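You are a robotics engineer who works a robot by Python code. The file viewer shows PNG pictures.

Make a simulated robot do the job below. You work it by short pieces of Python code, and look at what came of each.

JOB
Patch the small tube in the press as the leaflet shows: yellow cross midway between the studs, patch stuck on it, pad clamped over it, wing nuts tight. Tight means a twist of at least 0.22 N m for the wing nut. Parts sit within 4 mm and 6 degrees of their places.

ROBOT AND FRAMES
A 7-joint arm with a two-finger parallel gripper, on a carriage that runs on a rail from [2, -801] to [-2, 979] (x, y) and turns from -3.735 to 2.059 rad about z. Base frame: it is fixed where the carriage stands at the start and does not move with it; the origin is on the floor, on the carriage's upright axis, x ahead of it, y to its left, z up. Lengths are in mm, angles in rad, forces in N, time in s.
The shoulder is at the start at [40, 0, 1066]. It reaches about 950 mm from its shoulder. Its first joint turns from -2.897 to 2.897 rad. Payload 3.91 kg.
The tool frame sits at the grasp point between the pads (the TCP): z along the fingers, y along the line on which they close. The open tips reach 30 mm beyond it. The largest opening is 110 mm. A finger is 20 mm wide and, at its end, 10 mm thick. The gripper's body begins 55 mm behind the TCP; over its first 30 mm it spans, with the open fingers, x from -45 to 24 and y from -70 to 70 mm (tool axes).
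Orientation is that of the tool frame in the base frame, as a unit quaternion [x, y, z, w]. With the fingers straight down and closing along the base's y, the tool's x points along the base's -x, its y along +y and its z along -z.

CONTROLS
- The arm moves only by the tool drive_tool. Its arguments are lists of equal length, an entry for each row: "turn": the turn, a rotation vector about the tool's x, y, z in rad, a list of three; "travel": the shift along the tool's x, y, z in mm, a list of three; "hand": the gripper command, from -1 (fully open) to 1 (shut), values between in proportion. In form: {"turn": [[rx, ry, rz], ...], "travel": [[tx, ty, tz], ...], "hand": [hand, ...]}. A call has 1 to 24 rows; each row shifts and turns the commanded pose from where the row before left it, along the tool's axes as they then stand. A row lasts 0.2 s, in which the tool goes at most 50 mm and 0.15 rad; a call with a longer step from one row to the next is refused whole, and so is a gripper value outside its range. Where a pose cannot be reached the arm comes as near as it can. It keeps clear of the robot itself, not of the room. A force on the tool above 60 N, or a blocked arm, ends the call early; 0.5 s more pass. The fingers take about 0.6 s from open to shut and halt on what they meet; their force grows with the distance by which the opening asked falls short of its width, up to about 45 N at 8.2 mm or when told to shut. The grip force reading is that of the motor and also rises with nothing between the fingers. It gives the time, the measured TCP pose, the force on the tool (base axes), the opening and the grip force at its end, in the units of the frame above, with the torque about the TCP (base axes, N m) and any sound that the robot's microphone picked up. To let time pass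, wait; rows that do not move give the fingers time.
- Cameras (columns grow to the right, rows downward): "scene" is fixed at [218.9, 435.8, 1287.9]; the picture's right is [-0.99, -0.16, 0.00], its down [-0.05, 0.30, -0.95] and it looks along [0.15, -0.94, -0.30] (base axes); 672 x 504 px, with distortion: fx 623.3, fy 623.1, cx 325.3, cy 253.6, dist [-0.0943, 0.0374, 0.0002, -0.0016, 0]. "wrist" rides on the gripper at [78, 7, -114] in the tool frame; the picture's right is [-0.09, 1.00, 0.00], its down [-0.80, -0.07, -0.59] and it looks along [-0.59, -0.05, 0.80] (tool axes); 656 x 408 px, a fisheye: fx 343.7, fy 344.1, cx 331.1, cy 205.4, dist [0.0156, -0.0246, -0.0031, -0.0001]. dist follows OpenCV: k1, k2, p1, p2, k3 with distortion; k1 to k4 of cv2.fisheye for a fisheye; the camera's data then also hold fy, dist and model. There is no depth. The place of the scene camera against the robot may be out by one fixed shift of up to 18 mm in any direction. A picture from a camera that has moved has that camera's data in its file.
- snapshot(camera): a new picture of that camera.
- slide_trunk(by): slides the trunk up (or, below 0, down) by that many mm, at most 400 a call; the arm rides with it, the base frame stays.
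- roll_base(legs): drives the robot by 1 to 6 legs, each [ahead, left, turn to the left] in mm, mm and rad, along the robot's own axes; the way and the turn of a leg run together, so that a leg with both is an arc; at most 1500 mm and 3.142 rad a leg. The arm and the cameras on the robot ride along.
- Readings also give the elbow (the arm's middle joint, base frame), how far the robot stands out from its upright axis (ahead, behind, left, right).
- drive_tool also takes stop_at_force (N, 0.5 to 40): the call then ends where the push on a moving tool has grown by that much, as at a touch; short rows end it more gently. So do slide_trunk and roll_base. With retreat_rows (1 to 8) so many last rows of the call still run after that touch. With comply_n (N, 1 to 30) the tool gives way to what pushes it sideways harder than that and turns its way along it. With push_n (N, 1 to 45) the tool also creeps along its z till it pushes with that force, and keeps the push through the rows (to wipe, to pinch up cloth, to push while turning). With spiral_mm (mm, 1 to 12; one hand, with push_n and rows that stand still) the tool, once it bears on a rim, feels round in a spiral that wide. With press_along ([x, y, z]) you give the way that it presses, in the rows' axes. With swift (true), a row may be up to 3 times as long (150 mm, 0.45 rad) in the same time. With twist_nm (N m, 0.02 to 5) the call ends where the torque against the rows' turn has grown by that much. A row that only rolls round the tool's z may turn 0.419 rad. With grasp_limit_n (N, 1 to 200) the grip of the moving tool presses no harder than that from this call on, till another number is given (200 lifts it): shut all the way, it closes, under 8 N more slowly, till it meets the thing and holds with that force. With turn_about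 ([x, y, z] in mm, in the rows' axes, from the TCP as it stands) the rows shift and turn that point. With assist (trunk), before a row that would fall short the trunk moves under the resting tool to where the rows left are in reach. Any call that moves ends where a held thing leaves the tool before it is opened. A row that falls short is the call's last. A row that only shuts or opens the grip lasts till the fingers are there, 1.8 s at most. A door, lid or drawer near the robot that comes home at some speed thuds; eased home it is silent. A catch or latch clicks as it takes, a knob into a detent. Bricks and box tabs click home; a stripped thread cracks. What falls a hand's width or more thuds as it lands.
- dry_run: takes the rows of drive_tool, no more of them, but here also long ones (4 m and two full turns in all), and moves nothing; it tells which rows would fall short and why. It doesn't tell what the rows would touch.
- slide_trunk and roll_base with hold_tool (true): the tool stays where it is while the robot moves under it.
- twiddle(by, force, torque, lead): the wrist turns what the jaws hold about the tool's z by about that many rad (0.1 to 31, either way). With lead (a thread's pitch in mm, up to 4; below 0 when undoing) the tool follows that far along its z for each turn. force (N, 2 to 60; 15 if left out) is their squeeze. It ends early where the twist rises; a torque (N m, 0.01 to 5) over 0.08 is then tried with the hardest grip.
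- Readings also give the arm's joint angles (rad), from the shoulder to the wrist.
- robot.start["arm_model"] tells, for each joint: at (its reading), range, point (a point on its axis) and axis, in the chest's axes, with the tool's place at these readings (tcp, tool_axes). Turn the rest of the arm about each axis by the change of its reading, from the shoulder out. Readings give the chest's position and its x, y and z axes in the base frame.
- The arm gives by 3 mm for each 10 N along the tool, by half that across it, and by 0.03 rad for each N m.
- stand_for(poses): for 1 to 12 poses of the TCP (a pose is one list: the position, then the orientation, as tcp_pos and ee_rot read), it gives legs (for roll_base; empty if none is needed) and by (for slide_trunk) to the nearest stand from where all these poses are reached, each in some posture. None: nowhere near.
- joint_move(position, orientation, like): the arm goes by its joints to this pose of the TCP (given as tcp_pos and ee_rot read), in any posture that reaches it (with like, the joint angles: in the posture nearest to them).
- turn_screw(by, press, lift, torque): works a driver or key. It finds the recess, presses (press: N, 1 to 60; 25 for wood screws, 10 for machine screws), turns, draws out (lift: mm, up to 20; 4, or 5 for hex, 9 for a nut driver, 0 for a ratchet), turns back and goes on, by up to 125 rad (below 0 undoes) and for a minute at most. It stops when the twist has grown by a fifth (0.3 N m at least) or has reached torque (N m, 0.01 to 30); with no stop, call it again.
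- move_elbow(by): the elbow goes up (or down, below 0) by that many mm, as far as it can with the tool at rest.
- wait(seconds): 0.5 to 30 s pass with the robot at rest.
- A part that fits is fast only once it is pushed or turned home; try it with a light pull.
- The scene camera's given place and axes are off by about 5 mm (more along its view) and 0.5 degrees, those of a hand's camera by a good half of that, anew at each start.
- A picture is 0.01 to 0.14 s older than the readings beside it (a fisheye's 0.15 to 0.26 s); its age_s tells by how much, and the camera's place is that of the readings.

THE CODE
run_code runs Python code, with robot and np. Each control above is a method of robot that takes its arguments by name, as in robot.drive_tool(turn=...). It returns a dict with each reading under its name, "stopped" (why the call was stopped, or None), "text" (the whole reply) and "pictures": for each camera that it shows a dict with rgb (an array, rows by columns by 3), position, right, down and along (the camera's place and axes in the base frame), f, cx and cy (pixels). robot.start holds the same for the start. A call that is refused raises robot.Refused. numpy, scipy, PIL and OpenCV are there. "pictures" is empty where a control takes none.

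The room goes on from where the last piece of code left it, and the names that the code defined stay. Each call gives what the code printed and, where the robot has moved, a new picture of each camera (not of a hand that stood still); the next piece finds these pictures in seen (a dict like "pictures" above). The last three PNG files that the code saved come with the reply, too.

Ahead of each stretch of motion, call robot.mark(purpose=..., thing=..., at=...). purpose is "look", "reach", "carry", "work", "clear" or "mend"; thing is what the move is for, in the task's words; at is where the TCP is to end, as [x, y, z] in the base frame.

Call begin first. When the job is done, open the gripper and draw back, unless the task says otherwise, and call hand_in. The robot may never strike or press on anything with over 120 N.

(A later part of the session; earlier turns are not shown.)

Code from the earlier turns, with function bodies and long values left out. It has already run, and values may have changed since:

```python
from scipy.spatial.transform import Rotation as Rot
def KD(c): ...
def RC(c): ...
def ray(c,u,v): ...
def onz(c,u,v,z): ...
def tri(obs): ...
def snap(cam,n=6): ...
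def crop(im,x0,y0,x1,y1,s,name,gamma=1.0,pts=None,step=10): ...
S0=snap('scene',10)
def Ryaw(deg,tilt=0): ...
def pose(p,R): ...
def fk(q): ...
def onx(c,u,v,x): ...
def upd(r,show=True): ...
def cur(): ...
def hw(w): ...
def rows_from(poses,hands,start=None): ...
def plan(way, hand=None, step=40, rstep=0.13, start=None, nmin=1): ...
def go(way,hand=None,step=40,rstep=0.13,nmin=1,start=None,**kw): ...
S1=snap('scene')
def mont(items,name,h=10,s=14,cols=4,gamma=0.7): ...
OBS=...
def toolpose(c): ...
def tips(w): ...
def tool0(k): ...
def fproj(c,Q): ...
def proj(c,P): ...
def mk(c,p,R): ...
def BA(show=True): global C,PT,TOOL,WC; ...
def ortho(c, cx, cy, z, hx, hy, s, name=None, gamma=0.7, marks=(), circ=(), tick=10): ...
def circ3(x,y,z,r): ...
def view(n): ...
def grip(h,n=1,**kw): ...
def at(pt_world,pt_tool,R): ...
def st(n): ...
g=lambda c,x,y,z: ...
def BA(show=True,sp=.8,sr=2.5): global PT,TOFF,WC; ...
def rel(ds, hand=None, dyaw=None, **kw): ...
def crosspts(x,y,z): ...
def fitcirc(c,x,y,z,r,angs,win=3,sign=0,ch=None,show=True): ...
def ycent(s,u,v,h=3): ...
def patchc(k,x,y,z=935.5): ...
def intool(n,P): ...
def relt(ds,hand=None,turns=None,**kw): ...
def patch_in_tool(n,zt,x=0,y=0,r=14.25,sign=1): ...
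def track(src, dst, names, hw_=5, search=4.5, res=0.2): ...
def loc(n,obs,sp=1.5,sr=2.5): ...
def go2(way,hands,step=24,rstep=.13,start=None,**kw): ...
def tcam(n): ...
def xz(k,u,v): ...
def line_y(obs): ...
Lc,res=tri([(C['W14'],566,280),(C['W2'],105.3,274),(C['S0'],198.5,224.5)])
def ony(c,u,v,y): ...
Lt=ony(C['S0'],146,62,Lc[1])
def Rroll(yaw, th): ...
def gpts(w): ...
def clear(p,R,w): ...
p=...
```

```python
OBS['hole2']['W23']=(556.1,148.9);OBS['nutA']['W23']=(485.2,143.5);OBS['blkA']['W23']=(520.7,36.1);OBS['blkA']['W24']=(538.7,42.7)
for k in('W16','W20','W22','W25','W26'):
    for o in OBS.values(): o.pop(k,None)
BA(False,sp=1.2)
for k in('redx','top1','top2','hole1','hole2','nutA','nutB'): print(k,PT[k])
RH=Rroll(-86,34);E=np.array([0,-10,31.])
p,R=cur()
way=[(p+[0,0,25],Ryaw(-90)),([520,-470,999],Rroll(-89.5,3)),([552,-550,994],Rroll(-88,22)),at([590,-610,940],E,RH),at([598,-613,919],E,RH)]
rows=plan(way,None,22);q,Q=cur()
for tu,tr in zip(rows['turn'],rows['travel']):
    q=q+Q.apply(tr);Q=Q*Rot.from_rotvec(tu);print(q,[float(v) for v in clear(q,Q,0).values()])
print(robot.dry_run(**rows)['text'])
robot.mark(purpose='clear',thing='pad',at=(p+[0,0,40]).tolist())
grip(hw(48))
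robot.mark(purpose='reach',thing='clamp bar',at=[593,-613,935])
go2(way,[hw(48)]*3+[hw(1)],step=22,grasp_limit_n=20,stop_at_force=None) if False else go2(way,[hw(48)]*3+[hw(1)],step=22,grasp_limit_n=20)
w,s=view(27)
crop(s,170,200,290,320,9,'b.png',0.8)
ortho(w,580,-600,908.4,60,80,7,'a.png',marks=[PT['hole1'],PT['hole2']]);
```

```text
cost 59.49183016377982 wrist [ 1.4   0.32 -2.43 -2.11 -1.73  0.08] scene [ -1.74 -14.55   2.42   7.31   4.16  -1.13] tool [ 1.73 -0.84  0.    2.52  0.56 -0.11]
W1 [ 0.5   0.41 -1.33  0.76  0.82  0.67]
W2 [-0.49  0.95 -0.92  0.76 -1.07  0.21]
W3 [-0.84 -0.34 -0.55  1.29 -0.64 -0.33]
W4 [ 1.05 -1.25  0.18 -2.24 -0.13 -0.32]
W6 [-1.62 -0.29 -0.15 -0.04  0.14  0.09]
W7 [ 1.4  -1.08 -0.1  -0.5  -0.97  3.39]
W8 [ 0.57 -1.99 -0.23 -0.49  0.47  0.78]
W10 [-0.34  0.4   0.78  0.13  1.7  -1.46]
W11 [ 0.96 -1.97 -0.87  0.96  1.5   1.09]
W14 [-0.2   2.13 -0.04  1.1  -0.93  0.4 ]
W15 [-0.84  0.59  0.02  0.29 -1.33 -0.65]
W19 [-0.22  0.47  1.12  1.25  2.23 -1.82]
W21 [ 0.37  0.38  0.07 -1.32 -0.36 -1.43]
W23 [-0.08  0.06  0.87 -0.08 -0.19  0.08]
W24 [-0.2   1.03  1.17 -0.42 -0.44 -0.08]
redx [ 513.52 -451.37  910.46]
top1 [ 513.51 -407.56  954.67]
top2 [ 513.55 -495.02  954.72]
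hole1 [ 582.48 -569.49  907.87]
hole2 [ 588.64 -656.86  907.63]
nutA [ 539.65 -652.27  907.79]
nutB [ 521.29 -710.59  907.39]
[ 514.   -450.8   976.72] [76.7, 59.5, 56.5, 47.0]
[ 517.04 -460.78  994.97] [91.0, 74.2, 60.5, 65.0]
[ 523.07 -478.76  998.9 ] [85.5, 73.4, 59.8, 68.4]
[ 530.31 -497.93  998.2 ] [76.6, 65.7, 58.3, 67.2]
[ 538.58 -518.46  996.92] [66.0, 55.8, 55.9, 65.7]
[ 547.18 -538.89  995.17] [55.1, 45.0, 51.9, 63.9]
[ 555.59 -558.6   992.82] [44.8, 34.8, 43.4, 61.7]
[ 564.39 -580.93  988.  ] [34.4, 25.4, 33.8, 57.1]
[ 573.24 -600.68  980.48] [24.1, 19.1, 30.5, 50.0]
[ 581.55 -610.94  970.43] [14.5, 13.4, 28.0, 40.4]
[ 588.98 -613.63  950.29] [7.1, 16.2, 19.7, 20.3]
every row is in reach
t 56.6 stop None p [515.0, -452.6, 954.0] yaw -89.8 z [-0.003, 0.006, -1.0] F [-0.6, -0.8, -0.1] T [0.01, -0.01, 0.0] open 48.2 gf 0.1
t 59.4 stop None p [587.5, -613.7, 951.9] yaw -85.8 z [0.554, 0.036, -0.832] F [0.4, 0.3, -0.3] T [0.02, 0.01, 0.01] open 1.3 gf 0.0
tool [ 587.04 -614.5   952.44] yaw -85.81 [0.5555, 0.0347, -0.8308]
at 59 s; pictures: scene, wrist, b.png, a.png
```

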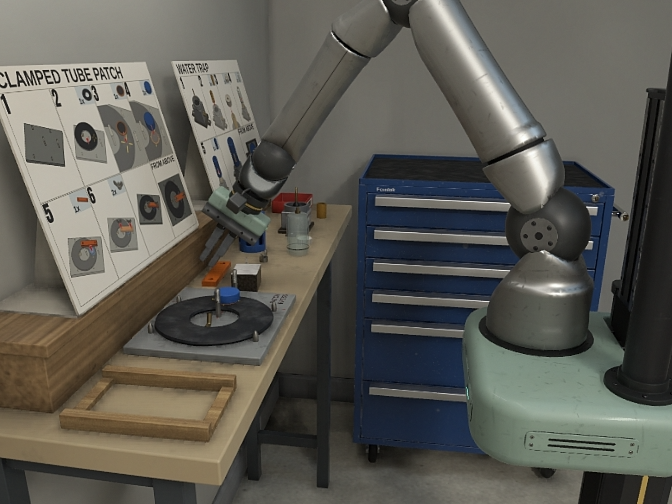

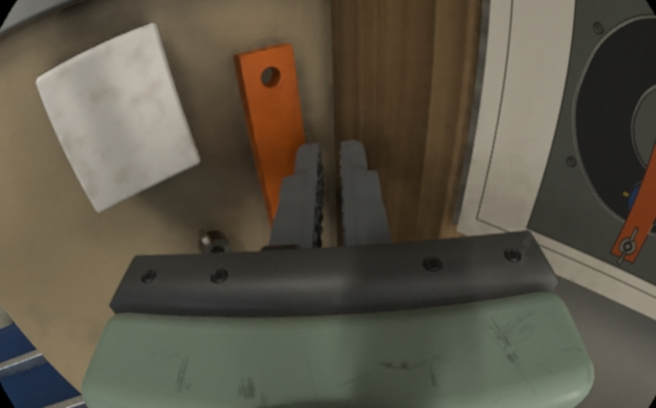

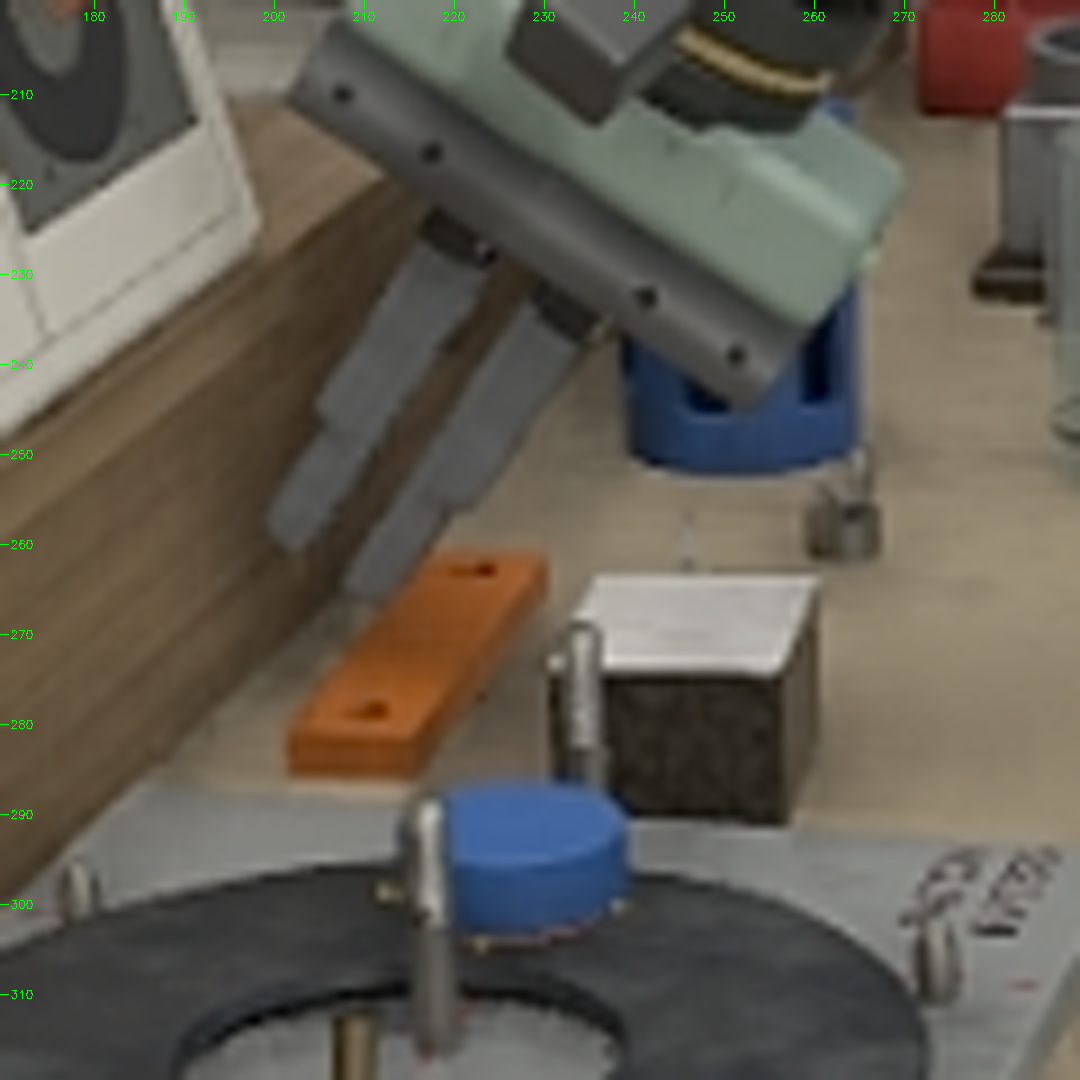

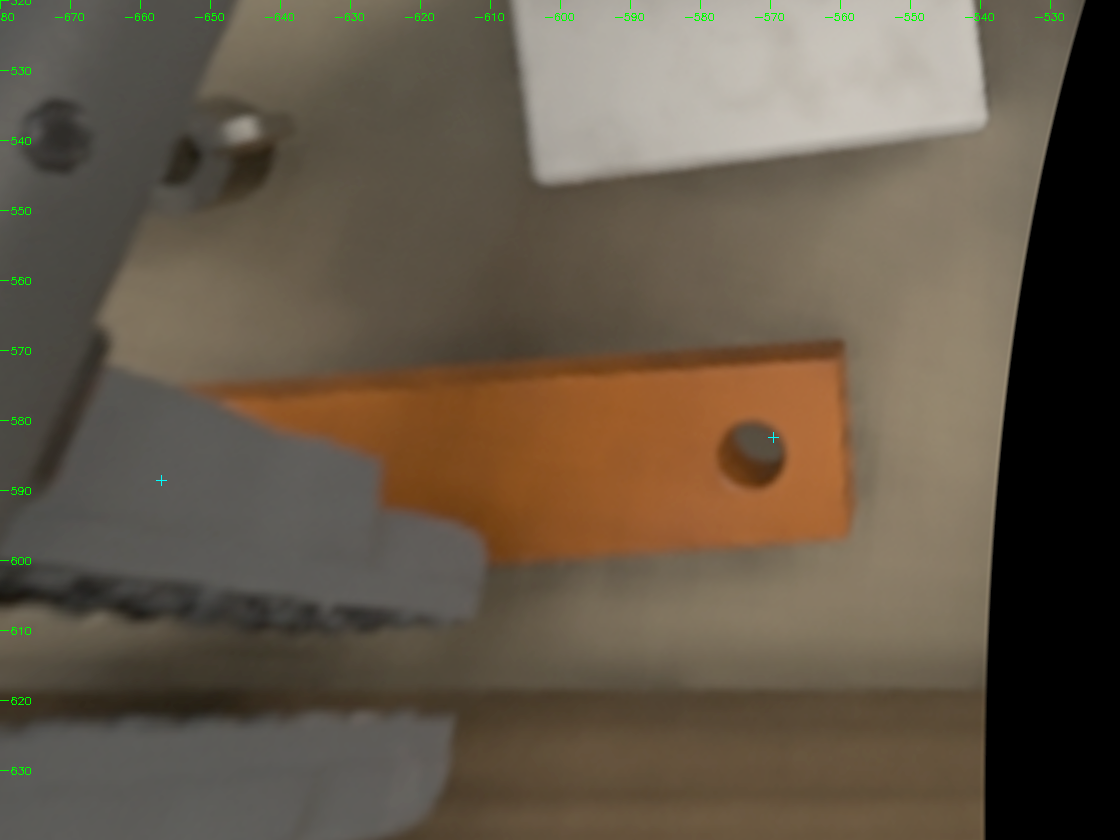

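```python
r=upd(robot.wait(seconds=0.5));print(r['text'])
w,s=view(28)
o={'hole1':g(C['W27'],584.9,-572.6,908.4),'blkA':g(C['W27'],546.6,-603.5,908.4),'blkB':g(C['W27'],538.2,-538.7,908.4)}
loc(28,o)
p,R=TOOL['W28'];print(p+R@E,clear(p,Rot.from_matrix(R),r['opening']))
crop(w,250,105,410,225,8,'a.png',0.6,pts=proj(WC,tips(r['opening'])))
```

```text
t 59.9 stop None p [587.4, -614.0, 951.8] yaw -85.9 z [0.556, 0.036, -0.83] F [0.8, 0.2, 0.1] T [0.0, 0.0, -0.01] open 0.0 gf 34.4
t: 59.9
tcp_pos: [587.4, -614.0, 951.8]
ee_rot: [0.652, 0.7, 0.212, 0.2]
wrist_force: [0.8, 0.2, 0.1]
mean force: [-0.6, -0.02, 0.3]
wrist_torque: [0.0, 0.0, -0.01]
opening: 0.0
gripper_force: 34.4
joint angles: [0.384, 0.499, -0.003, 1.977, 1.121, 0.276, 0.077]
elbow: [240.4, -529.6, 1383.4]
trunk travel left (down, up): [-511.0, 79.0]
robot x, y, heading: [3.3, -446.7, 0.001]
stands out: [611.0, 209.0, 1634.0, 566.0]
chest position: [1.2, -444.4, 1067.1]
chest axes: [[1.0, 0.0, 0.0], [0.0, 1.0, 0.0], [0.0, 0.0, 1.0]]
tool [ 586.94 -614.81  952.35] yaw -85.85 [0.5559, 0.0346, -0.8305]
loc [ 584.22 -611.23  952.84] yaw -85.93 [0.5537, 0.0349, -0.832] corr [-1.91  1.91  0.97  0.62  0.12 -1.18] res [ 0.  -0.1 -0.2  0.1  0.1 -0. ]
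[ 593.08 -610.74  921.5 ] {'wall': np.float64(11.9), 'lip': np.float64(18.8), 'leaf': np.float64(24.6), 'table': np.float64(22.8)}
at 60 s; pictures: scene, wrist, a.png
```

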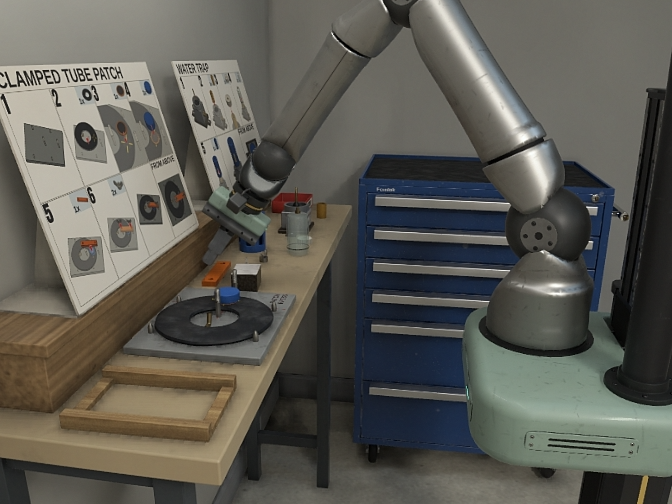

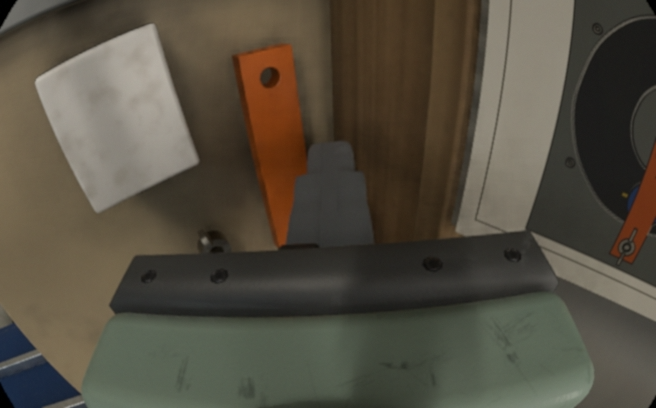

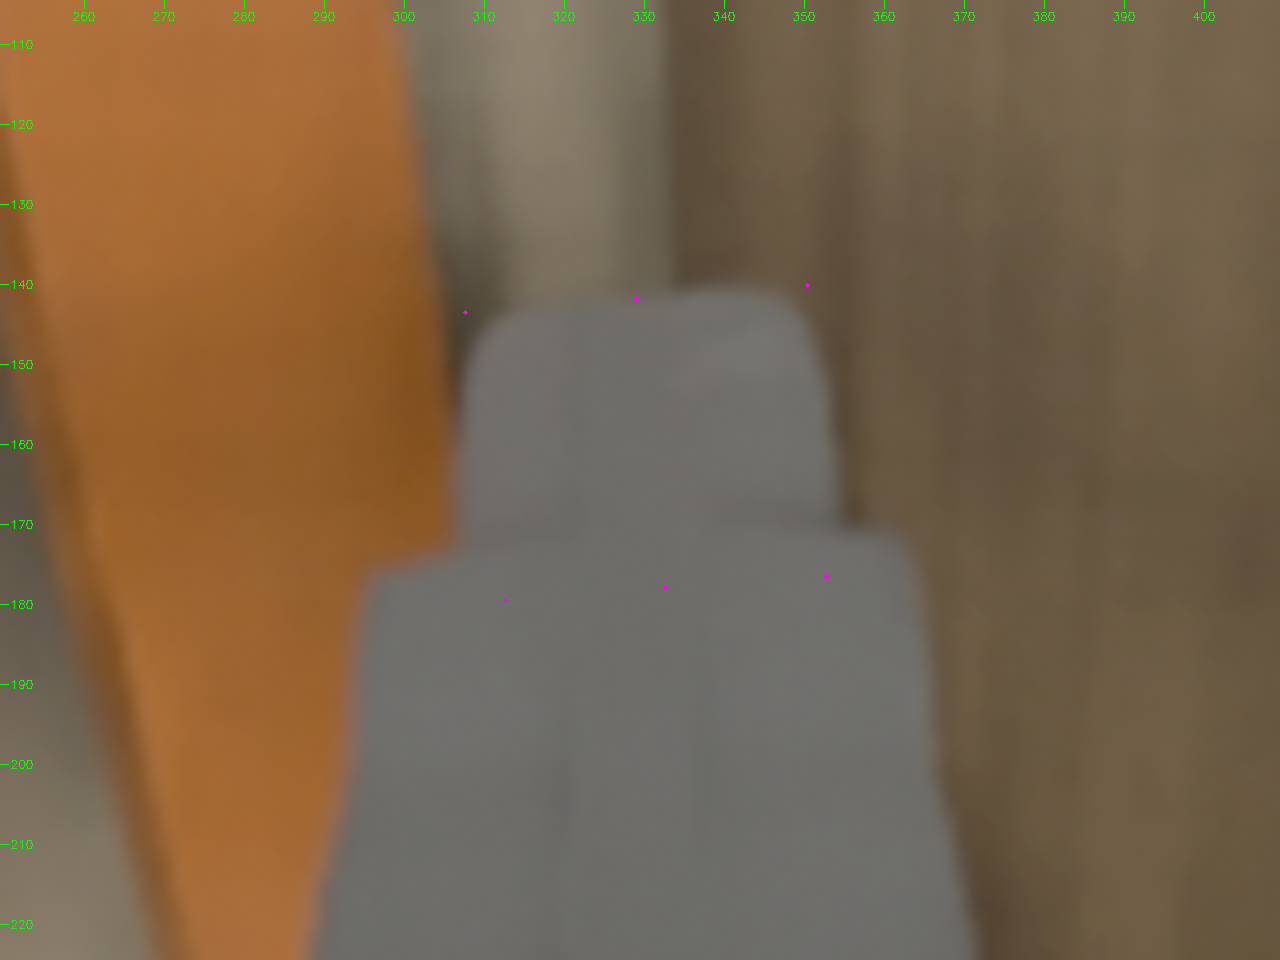

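```python
robot.mark(purpose='work',thing='clamp bar',at=[571,-617,933.3])
d=np.array([-np.cos(np.radians(4)),-np.sin(np.radians(4)),0])
r=rel([[3.5,-.6,-4],[3,-.5,-5],[1.7,-.2,-5],[.7,0,-4.5]]+[d*5]*4+[d*3],stop_at_force=7)
w,s=view(29)
loc(29,track('W28','W29',['blkA','blkB'])|{'blkC':tuple(proj(C['W29'],PT['blkC'])[0])} if False else track('W28','W29',['blkA','blkB']))
p,R=TOOL['W29'];print(p+R@E)
crop(s,170,200,290,320,9,'b.png',0.8)
ortho(C['W29'],570,-600,907.8,60,80,7,'a.png',marks=[PT['hole1'],PT['hole2'],PT['nutA']]);
```

```text
t 62.5 stop stopped in row 9: the force on the tool changed by as much as was asked; the commanded pose now lies on the row's line, as far along as the tool got p [576.4, -615.0, 935.4] yaw -85.7 z [0.554, 0.037, -0.832] F [0.3, 0.0, 0.7] T [0.0, -0.01, 0.0] open 0.0 gf 35.0
tool [ 575.71 -615.34  934.95] yaw -85.67 [0.557, 0.0358, -0.8297]
blkA [ 2.7 -1.1  0. ] 0.98 [243.5 162.8]
blkB [ 2.3 -1.9  0. ] 0.99 [198.4   4.2]
loc [ 572.53 -613.74  936.26] yaw -86.08 [0.5548, 0.0335, -0.8313] corr [-2.36 -0.07  1.79  1.04  0.33 -6.48] res [-0.5  0.2  0.3 -0.1]
[ 581.44 -613.27  904.93]
at 62 s; pictures: scene, wrist, b.png, a.png
```

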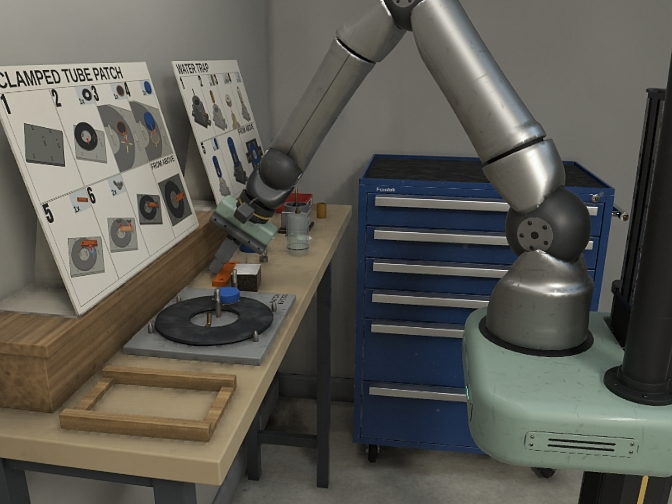

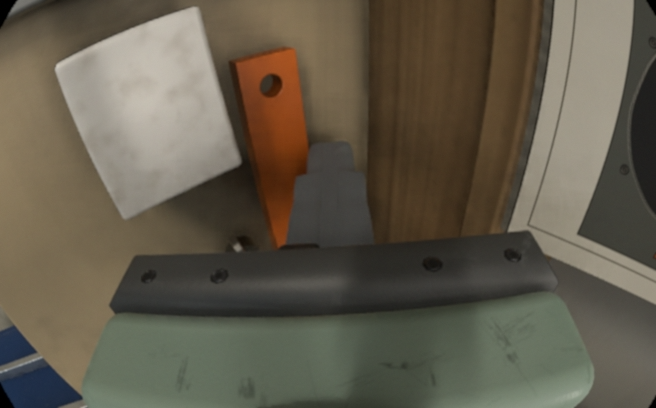

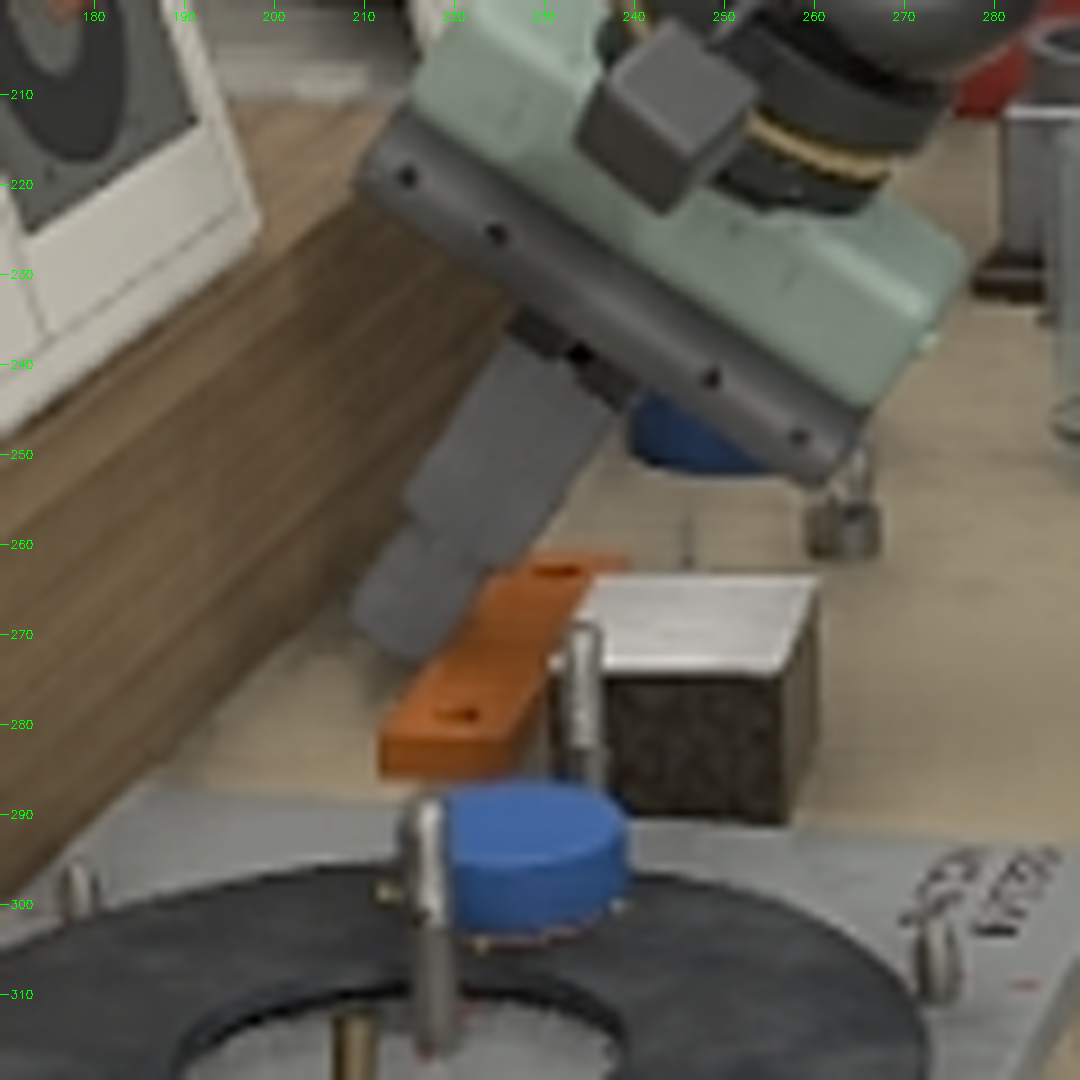

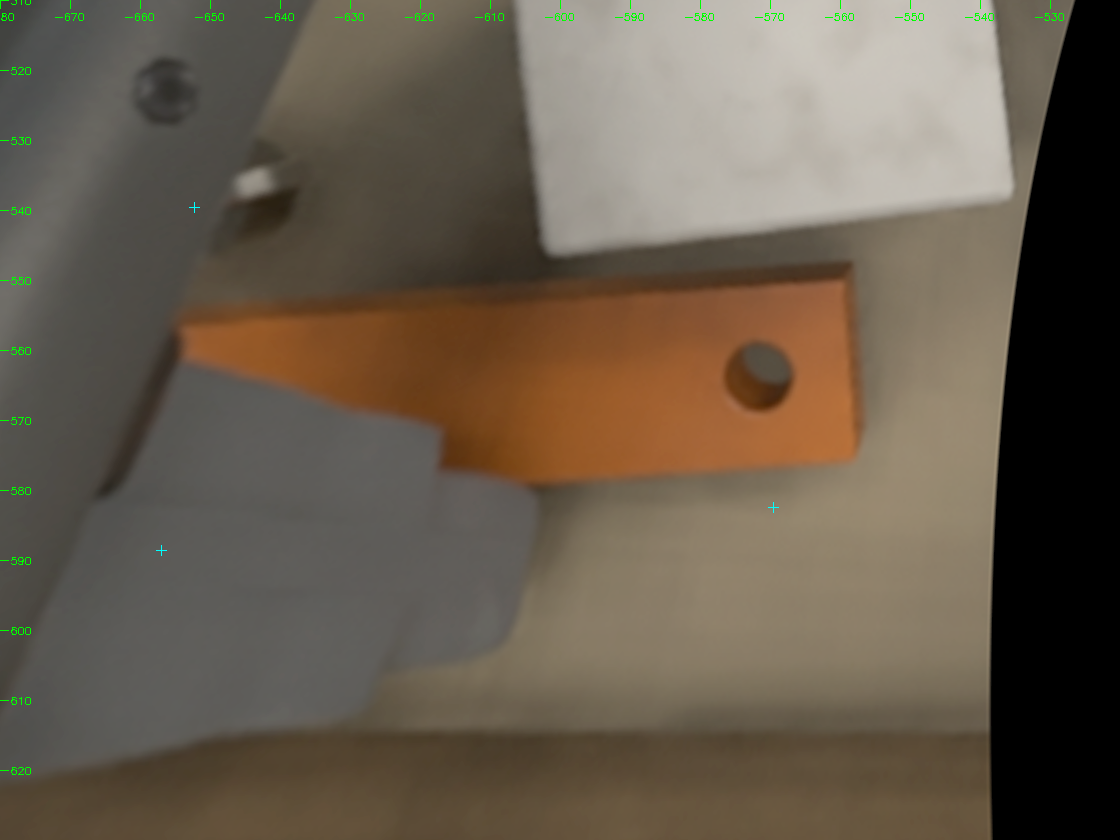

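```python
r=rel([d*3+[0,0,.1],d*3+[0,0,.2]],stop_at_force=9)
w,s=view(30)
loc(30,track('W28','W30',['blkA'])|{'blkC':tuple(track('W29','W30',['blkB'],hw_=3)['blkB'])} if False else track('W29','W30',['blkA','blkB'],hw_=3))
p,R=TOOL['W30'];print(p+R@E)
crop(s,170,200,290,320,9,'b.png',0.8)
ortho(C['W30'],570,-600,907.8,60,80,7,'a.png',marks=[PT['hole1'],PT['hole2'],PT['nutA']]);
h1=fitcirc(C['W30'],559,-572,907.8,4.8,np.arange(0,360,8),sign=1,ch=[1,0,0],win=3)
```

```text
t 63.7 stop stopped in row 2: the force on the tool changed by as much as was asked; the commanded pose now lies on the row's line, as far along as the tool got p [571.4, -613.4, 934.1] yaw -85.7 z [0.556, 0.037, -0.83] F [0.0, -0.3, -0.1] T [0.0, 0.03, -0.02] open 0.0 gf 34.7
tool [ 571.46 -615.01  934.1 ] yaw -85.85 [0.5568, 0.0355, -0.8299]
blkA [ 1.5 -1.7  0. ] 0.96 [253.1 163.6]
blkB [ 1.7 -2.7  0. ] 1.00 [211.    6.3]
loc [ 569.21 -612.38  935.85] yaw -85.97 [0.5546, 0.0353, -0.8314] corr [-1.44  0.95  2.23  0.56  0.24 -1.88] res [-0.2  0.1  0.1 -0.1]
[ 578.11 -611.87  904.52]
circle [ 560.4  -571.26    4.94] med res 0.05 45
at 64 s; pictures: scene, wrist, b.png, a.png
```

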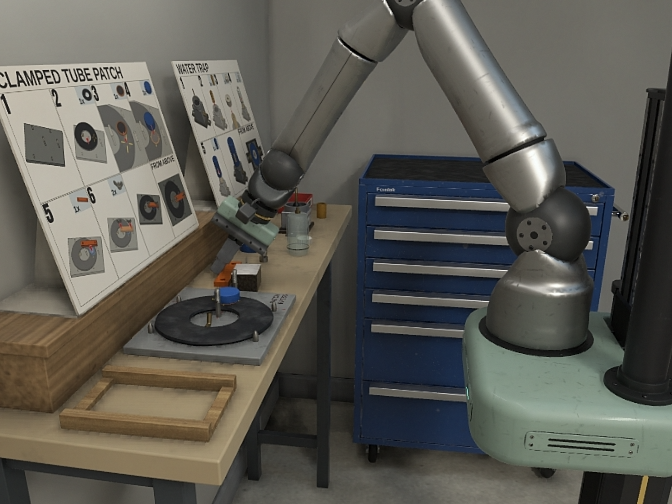

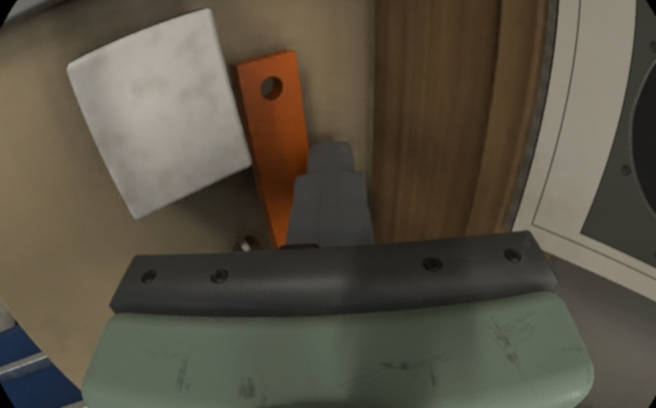

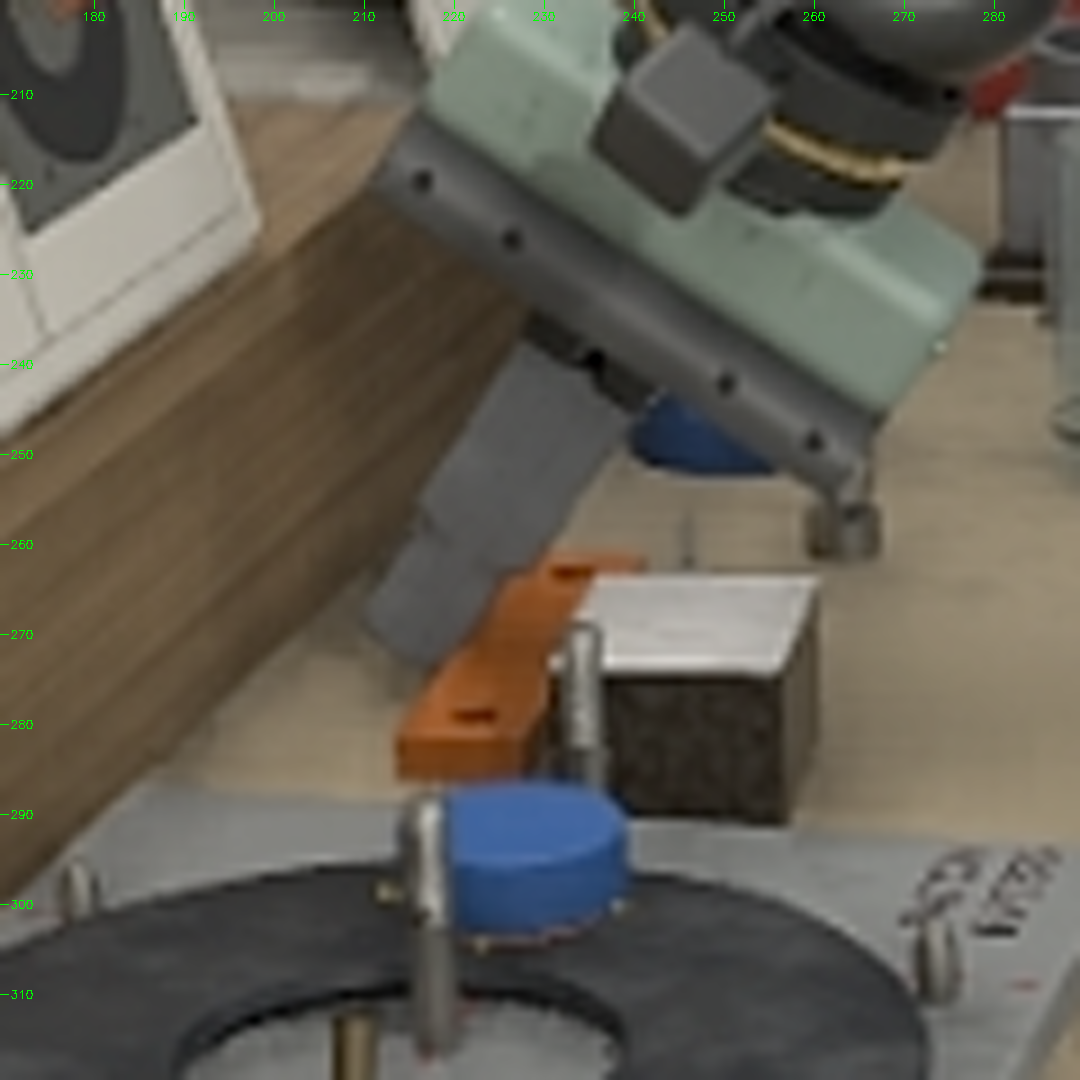

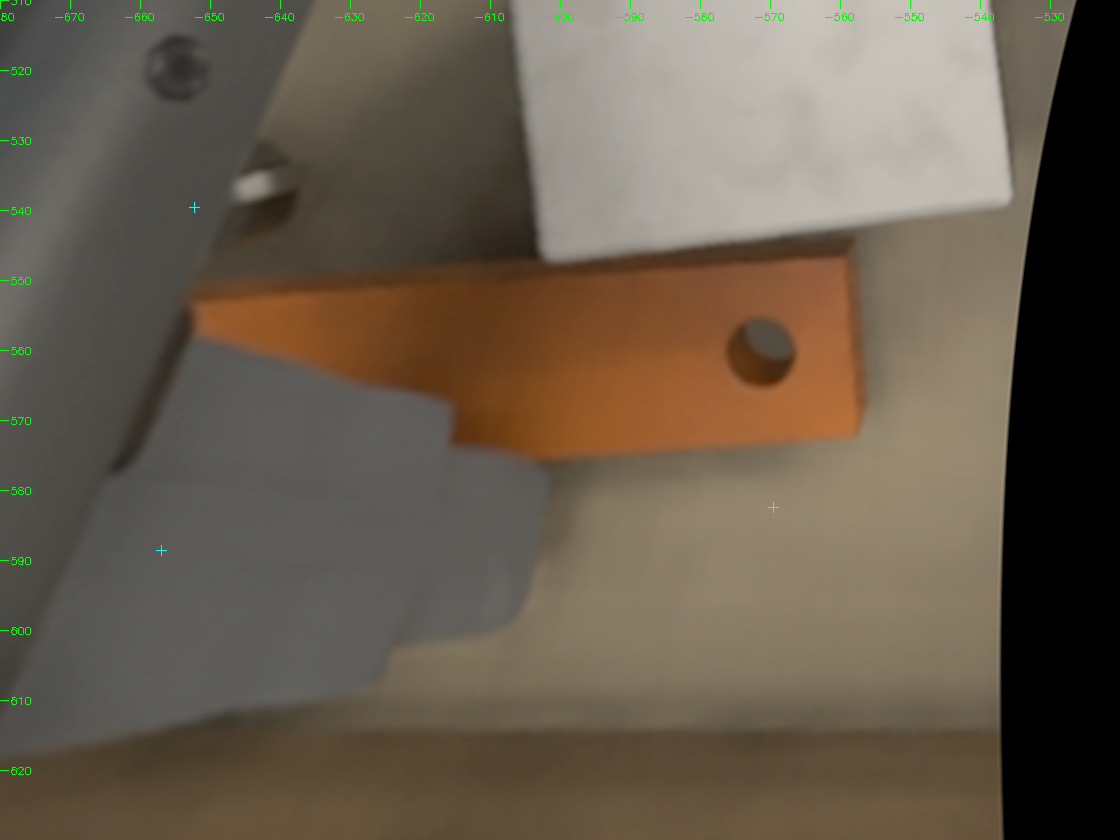

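```python
TIP=np.array([0,0,31.]);RG=Rroll(-86.2,6.5)
print(clear(at([563.5,-616.5,902.2],TIP,RG)[0],RG,35))
way=[at([587,-612,916],TIP,Rroll(-86,32)),at([578,-614,924],TIP,Rroll(-86,20)),at([563.5,-616.5,917],TIP,RG)]
rows=plan(way,None,10,.11,start=st(30));q,Q=st(30)
for tu,tr in zip(rows['turn'],rows['travel']):
    q=q+Q.apply(tr);Q=Q*Rot.from_rotvec(tu);print(q,[float(v) for v in clear(q,Q,35).values()])
robot.mark(purpose='reach',thing='clamp bar',at=[561,-618,933])
go2(way,[hw(1)]*3+[hw(35)],step=10,rstep=.11,start=st(30))
w,s=view(31)
print(track('W28','W31',['blkA','blkB'],hw_=3));print(track('W15','W31',['blkC'],hw_=3))
crop(s,170,180,290,300,9,'b.png',0.8)
ortho(C['W31'],560,-610,907.8,60,80,7,'a.png',marks=[h1,PT['nutA']]);
```

```text
{'wall': np.float64(21.5), 'lip': np.float64(4.2), 'leaf': np.float64(6.9), 'table': np.float64(0.4)}
[ 570.51 -613.41  944.44] [11.8, 17.2, 30.9, 5.1]
[ 568.99 -614.18  951.12] [14.9, 15.1, 26.1, 12.8]
[ 566.8  -614.97  953.1 ] [19.0, 16.1, 20.9, 16.3]
[ 563.83 -615.83  952.  ] [24.3, 18.5, 15.7, 17.1]
[ 560.   -616.73  947.8 ] [28.6, 18.8, 10.8, 15.2]
t 65.1 stop None p [562.9, -619.5, 947.3] yaw -86.2 z [0.116, 0.001, -0.993] F [-0.2, 0.5, -0.2] T [0.02, 0.0, 0.0] open 35.1 gf 0.0
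tool [ 562.73 -620.38  947.08] yaw -86.18 [0.1151, 0.0002, -0.9934]
blkA [ 1.9 -2.1  0. ] 0.99 [273.2 120.5]
blkB [3.3 4.3 0. ] 0.41 [244.1 -32.3]
{'blkA': (np.float64(273.18623571943084), np.float64(120.54860074744616)), 'blkB': (np.float64(244.0878459390616), np.float64(-32.33030464226661))}
blkC [ 1.9 -2.5  0. ] 0.94 [132.5  22.1]
{'blkC': (np.float64(132.53093198131654), np.float64(22.115646114065328))}
at 65 s; pictures: scene, wrist, b.png, a.png
```

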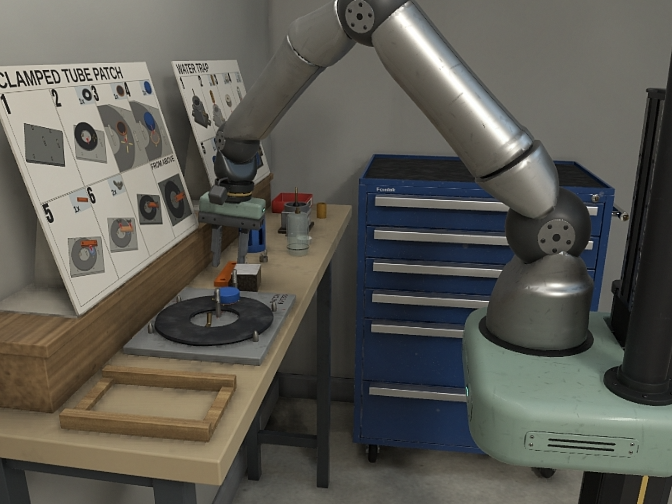

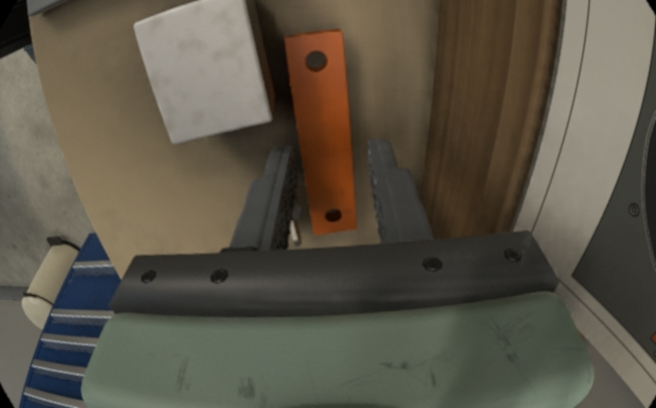

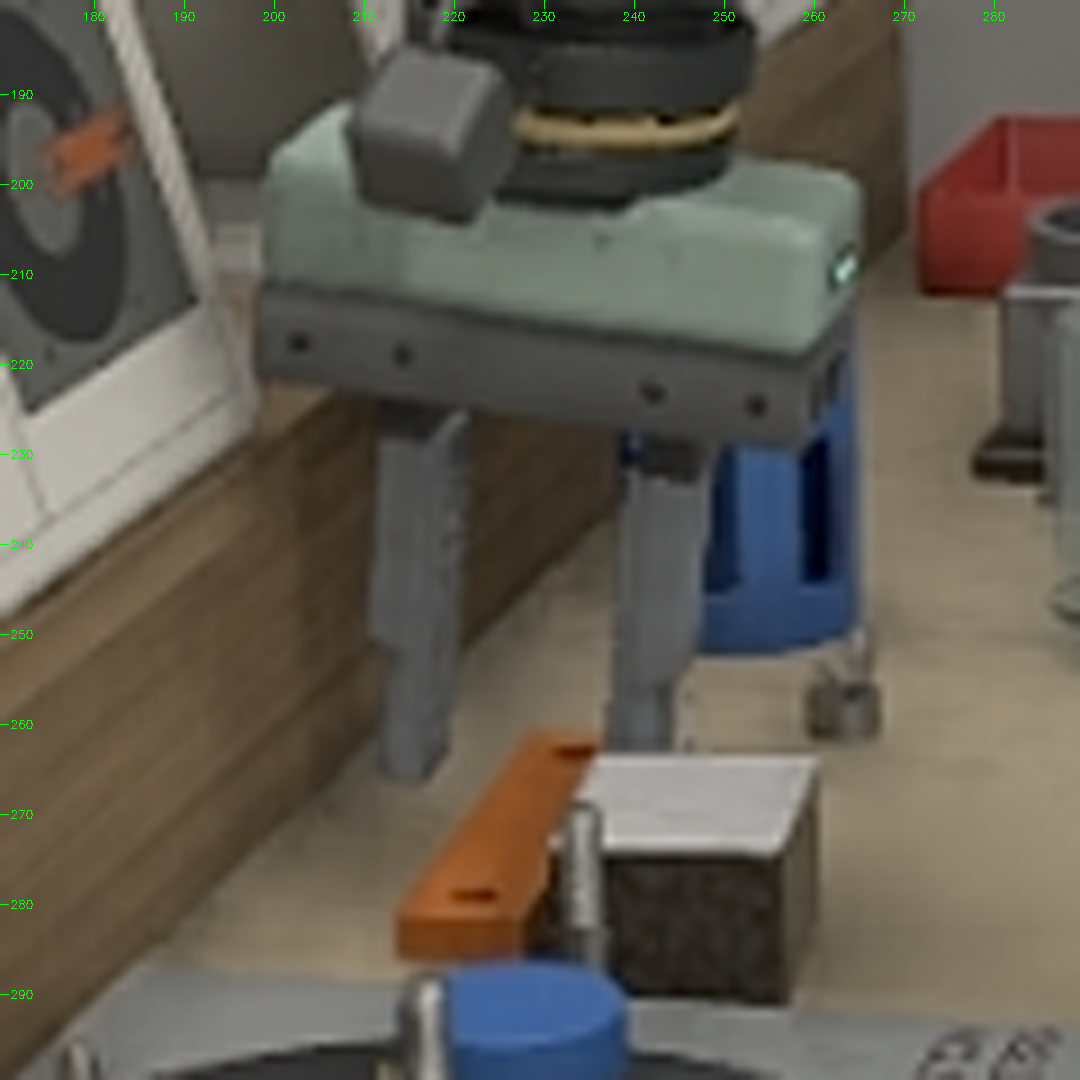

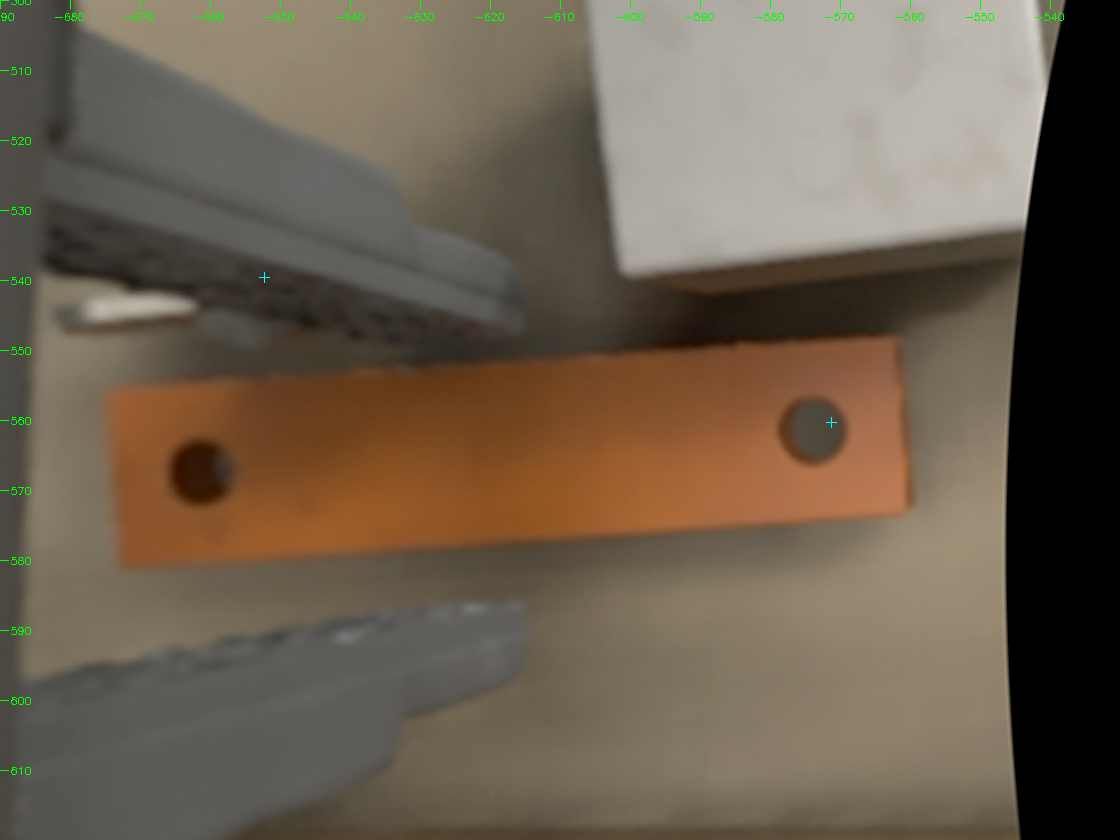

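```python
w=C['W31'];RD=[1,0,0]
def holepx(c,x,y,z,r=4.8,win=2.5,angs=np.arange(0,360,8)):
    q=fitcirc(c,x,y,z,r,angs,sign=1,ch=RD,win=win);return tuple(proj(c,[q[0],q[1],z])[0])
u1=holepx(w,561.4,-574,907.8);u2=holepx(w,567.5,-661.2,907.8)
PT['h1b']=np.array([h1[0],h1[1],907.85]);OBS['h1b']={'W30':tuple(proj(C['W30'],PT['h1b'])[0])}
loc(31,{'blkA':(273.2,120.5),'blkC':(132.5,22.1),'h1b':u1})
a=onz(C['W31'],*u1,907.8);b=onz(C['W31'],*u2,907.8);print(a,b,np.linalg.norm(a-b),(a+b)/2,np.degrees(np.arctan2(b[0]-a[0],a[1]-b[1])))
p,R=TOOL['W31'];print('tips',p+R@TIP)
print(onz(C['W31'],436,60,898.3))
```

```text
circle [ 561.58 -573.9     4.86] med res 0.05 45
circle [ 567.54 -661.23    4.68] med res 0.05 45
loc [ 561.24 -617.83  948.03] yaw -86.22 [0.1146, 0.0013, -0.9934] corr [-0.55  0.88  1.07  0.79 -2.13 -0.6 ] res [-1.   0.4  0.2  0.1  0.5 -0.6]
[ 560.16 -571.53  907.8 ] [ 566.11 -659.35  907.8 ] 88.02056962884016 [ 563.13 -615.44  907.8 ] 3.872632597319252
tips [ 564.79 -617.79  917.24]
[ 621.61 -573.78  898.3 ]
at 65 s; pictures: none, as the robot has not moved
```

```python
r=rel([[-1,.6,-5],[-.5,.4,-5],[0,0,-3.5],[0,0,-1.6]],stop_at_force=5)
w,s=view(32)
loc(32,track('W31','W32',['blkA','blkC','h1b'],hw_=6))
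p,R=TOOL['W32'];print('tips',p+R@TIP)
if (p+R@TIP)[2]<903.6:
    grip(1.0,grasp_limit_n=25)
    w,s=view(33)
crop(s,170,180,290,300,9,'b.png',0.8)
```

```text
t 66.6 stop stopped in row 4: the force on the tool changed by as much as was asked; the commanded pose now lies on the row's line, as far along as the tool got p [560.5, -619.3, 934.3] yaw -86.2 z [0.117, -0.0, -0.993] F [0.3, -0.4, 0.0] T [-0.01, 0.0, 0.0] open 35.1 gf 0.1
tool [ 561.27 -619.8   933.3 ] yaw -86.13 [0.1195, 0.0006, -0.9928]
blkA [ 1.7 -2.3  0. ] 0.99 [276.6 136. ]
blkC [ 1.9 -2.5  0. ] 1.00 [120.4  27.7]
h1b [ 1.9 -2.3  0. ] 0.99 [323.   68.8]
loc [ 559.4  -617.41  933.49] yaw -86.21 [0.1192, 0.0012, -0.9929] corr [-0.92  0.73  0.31  0.35 -2.24 -1.39] res [-0.7  0.4  0.2 -0.   0.3 -0.5]
tips [ 563.09 -617.37  902.71]
t 67.5 stop None p [560.5, -619.7, 934.6] yaw -86.2 z [0.116, 0.009, -0.993] F [0.0, -0.5, -0.5] T [0.01, -0.02, -0.02] open 26.0 gf 21.7
tool [ 561.25 -620.17  934.16] yaw -86.28 [0.1158, 0.0082, -0.9932]
at 67 s; pictures: scene, wrist, b.png
```

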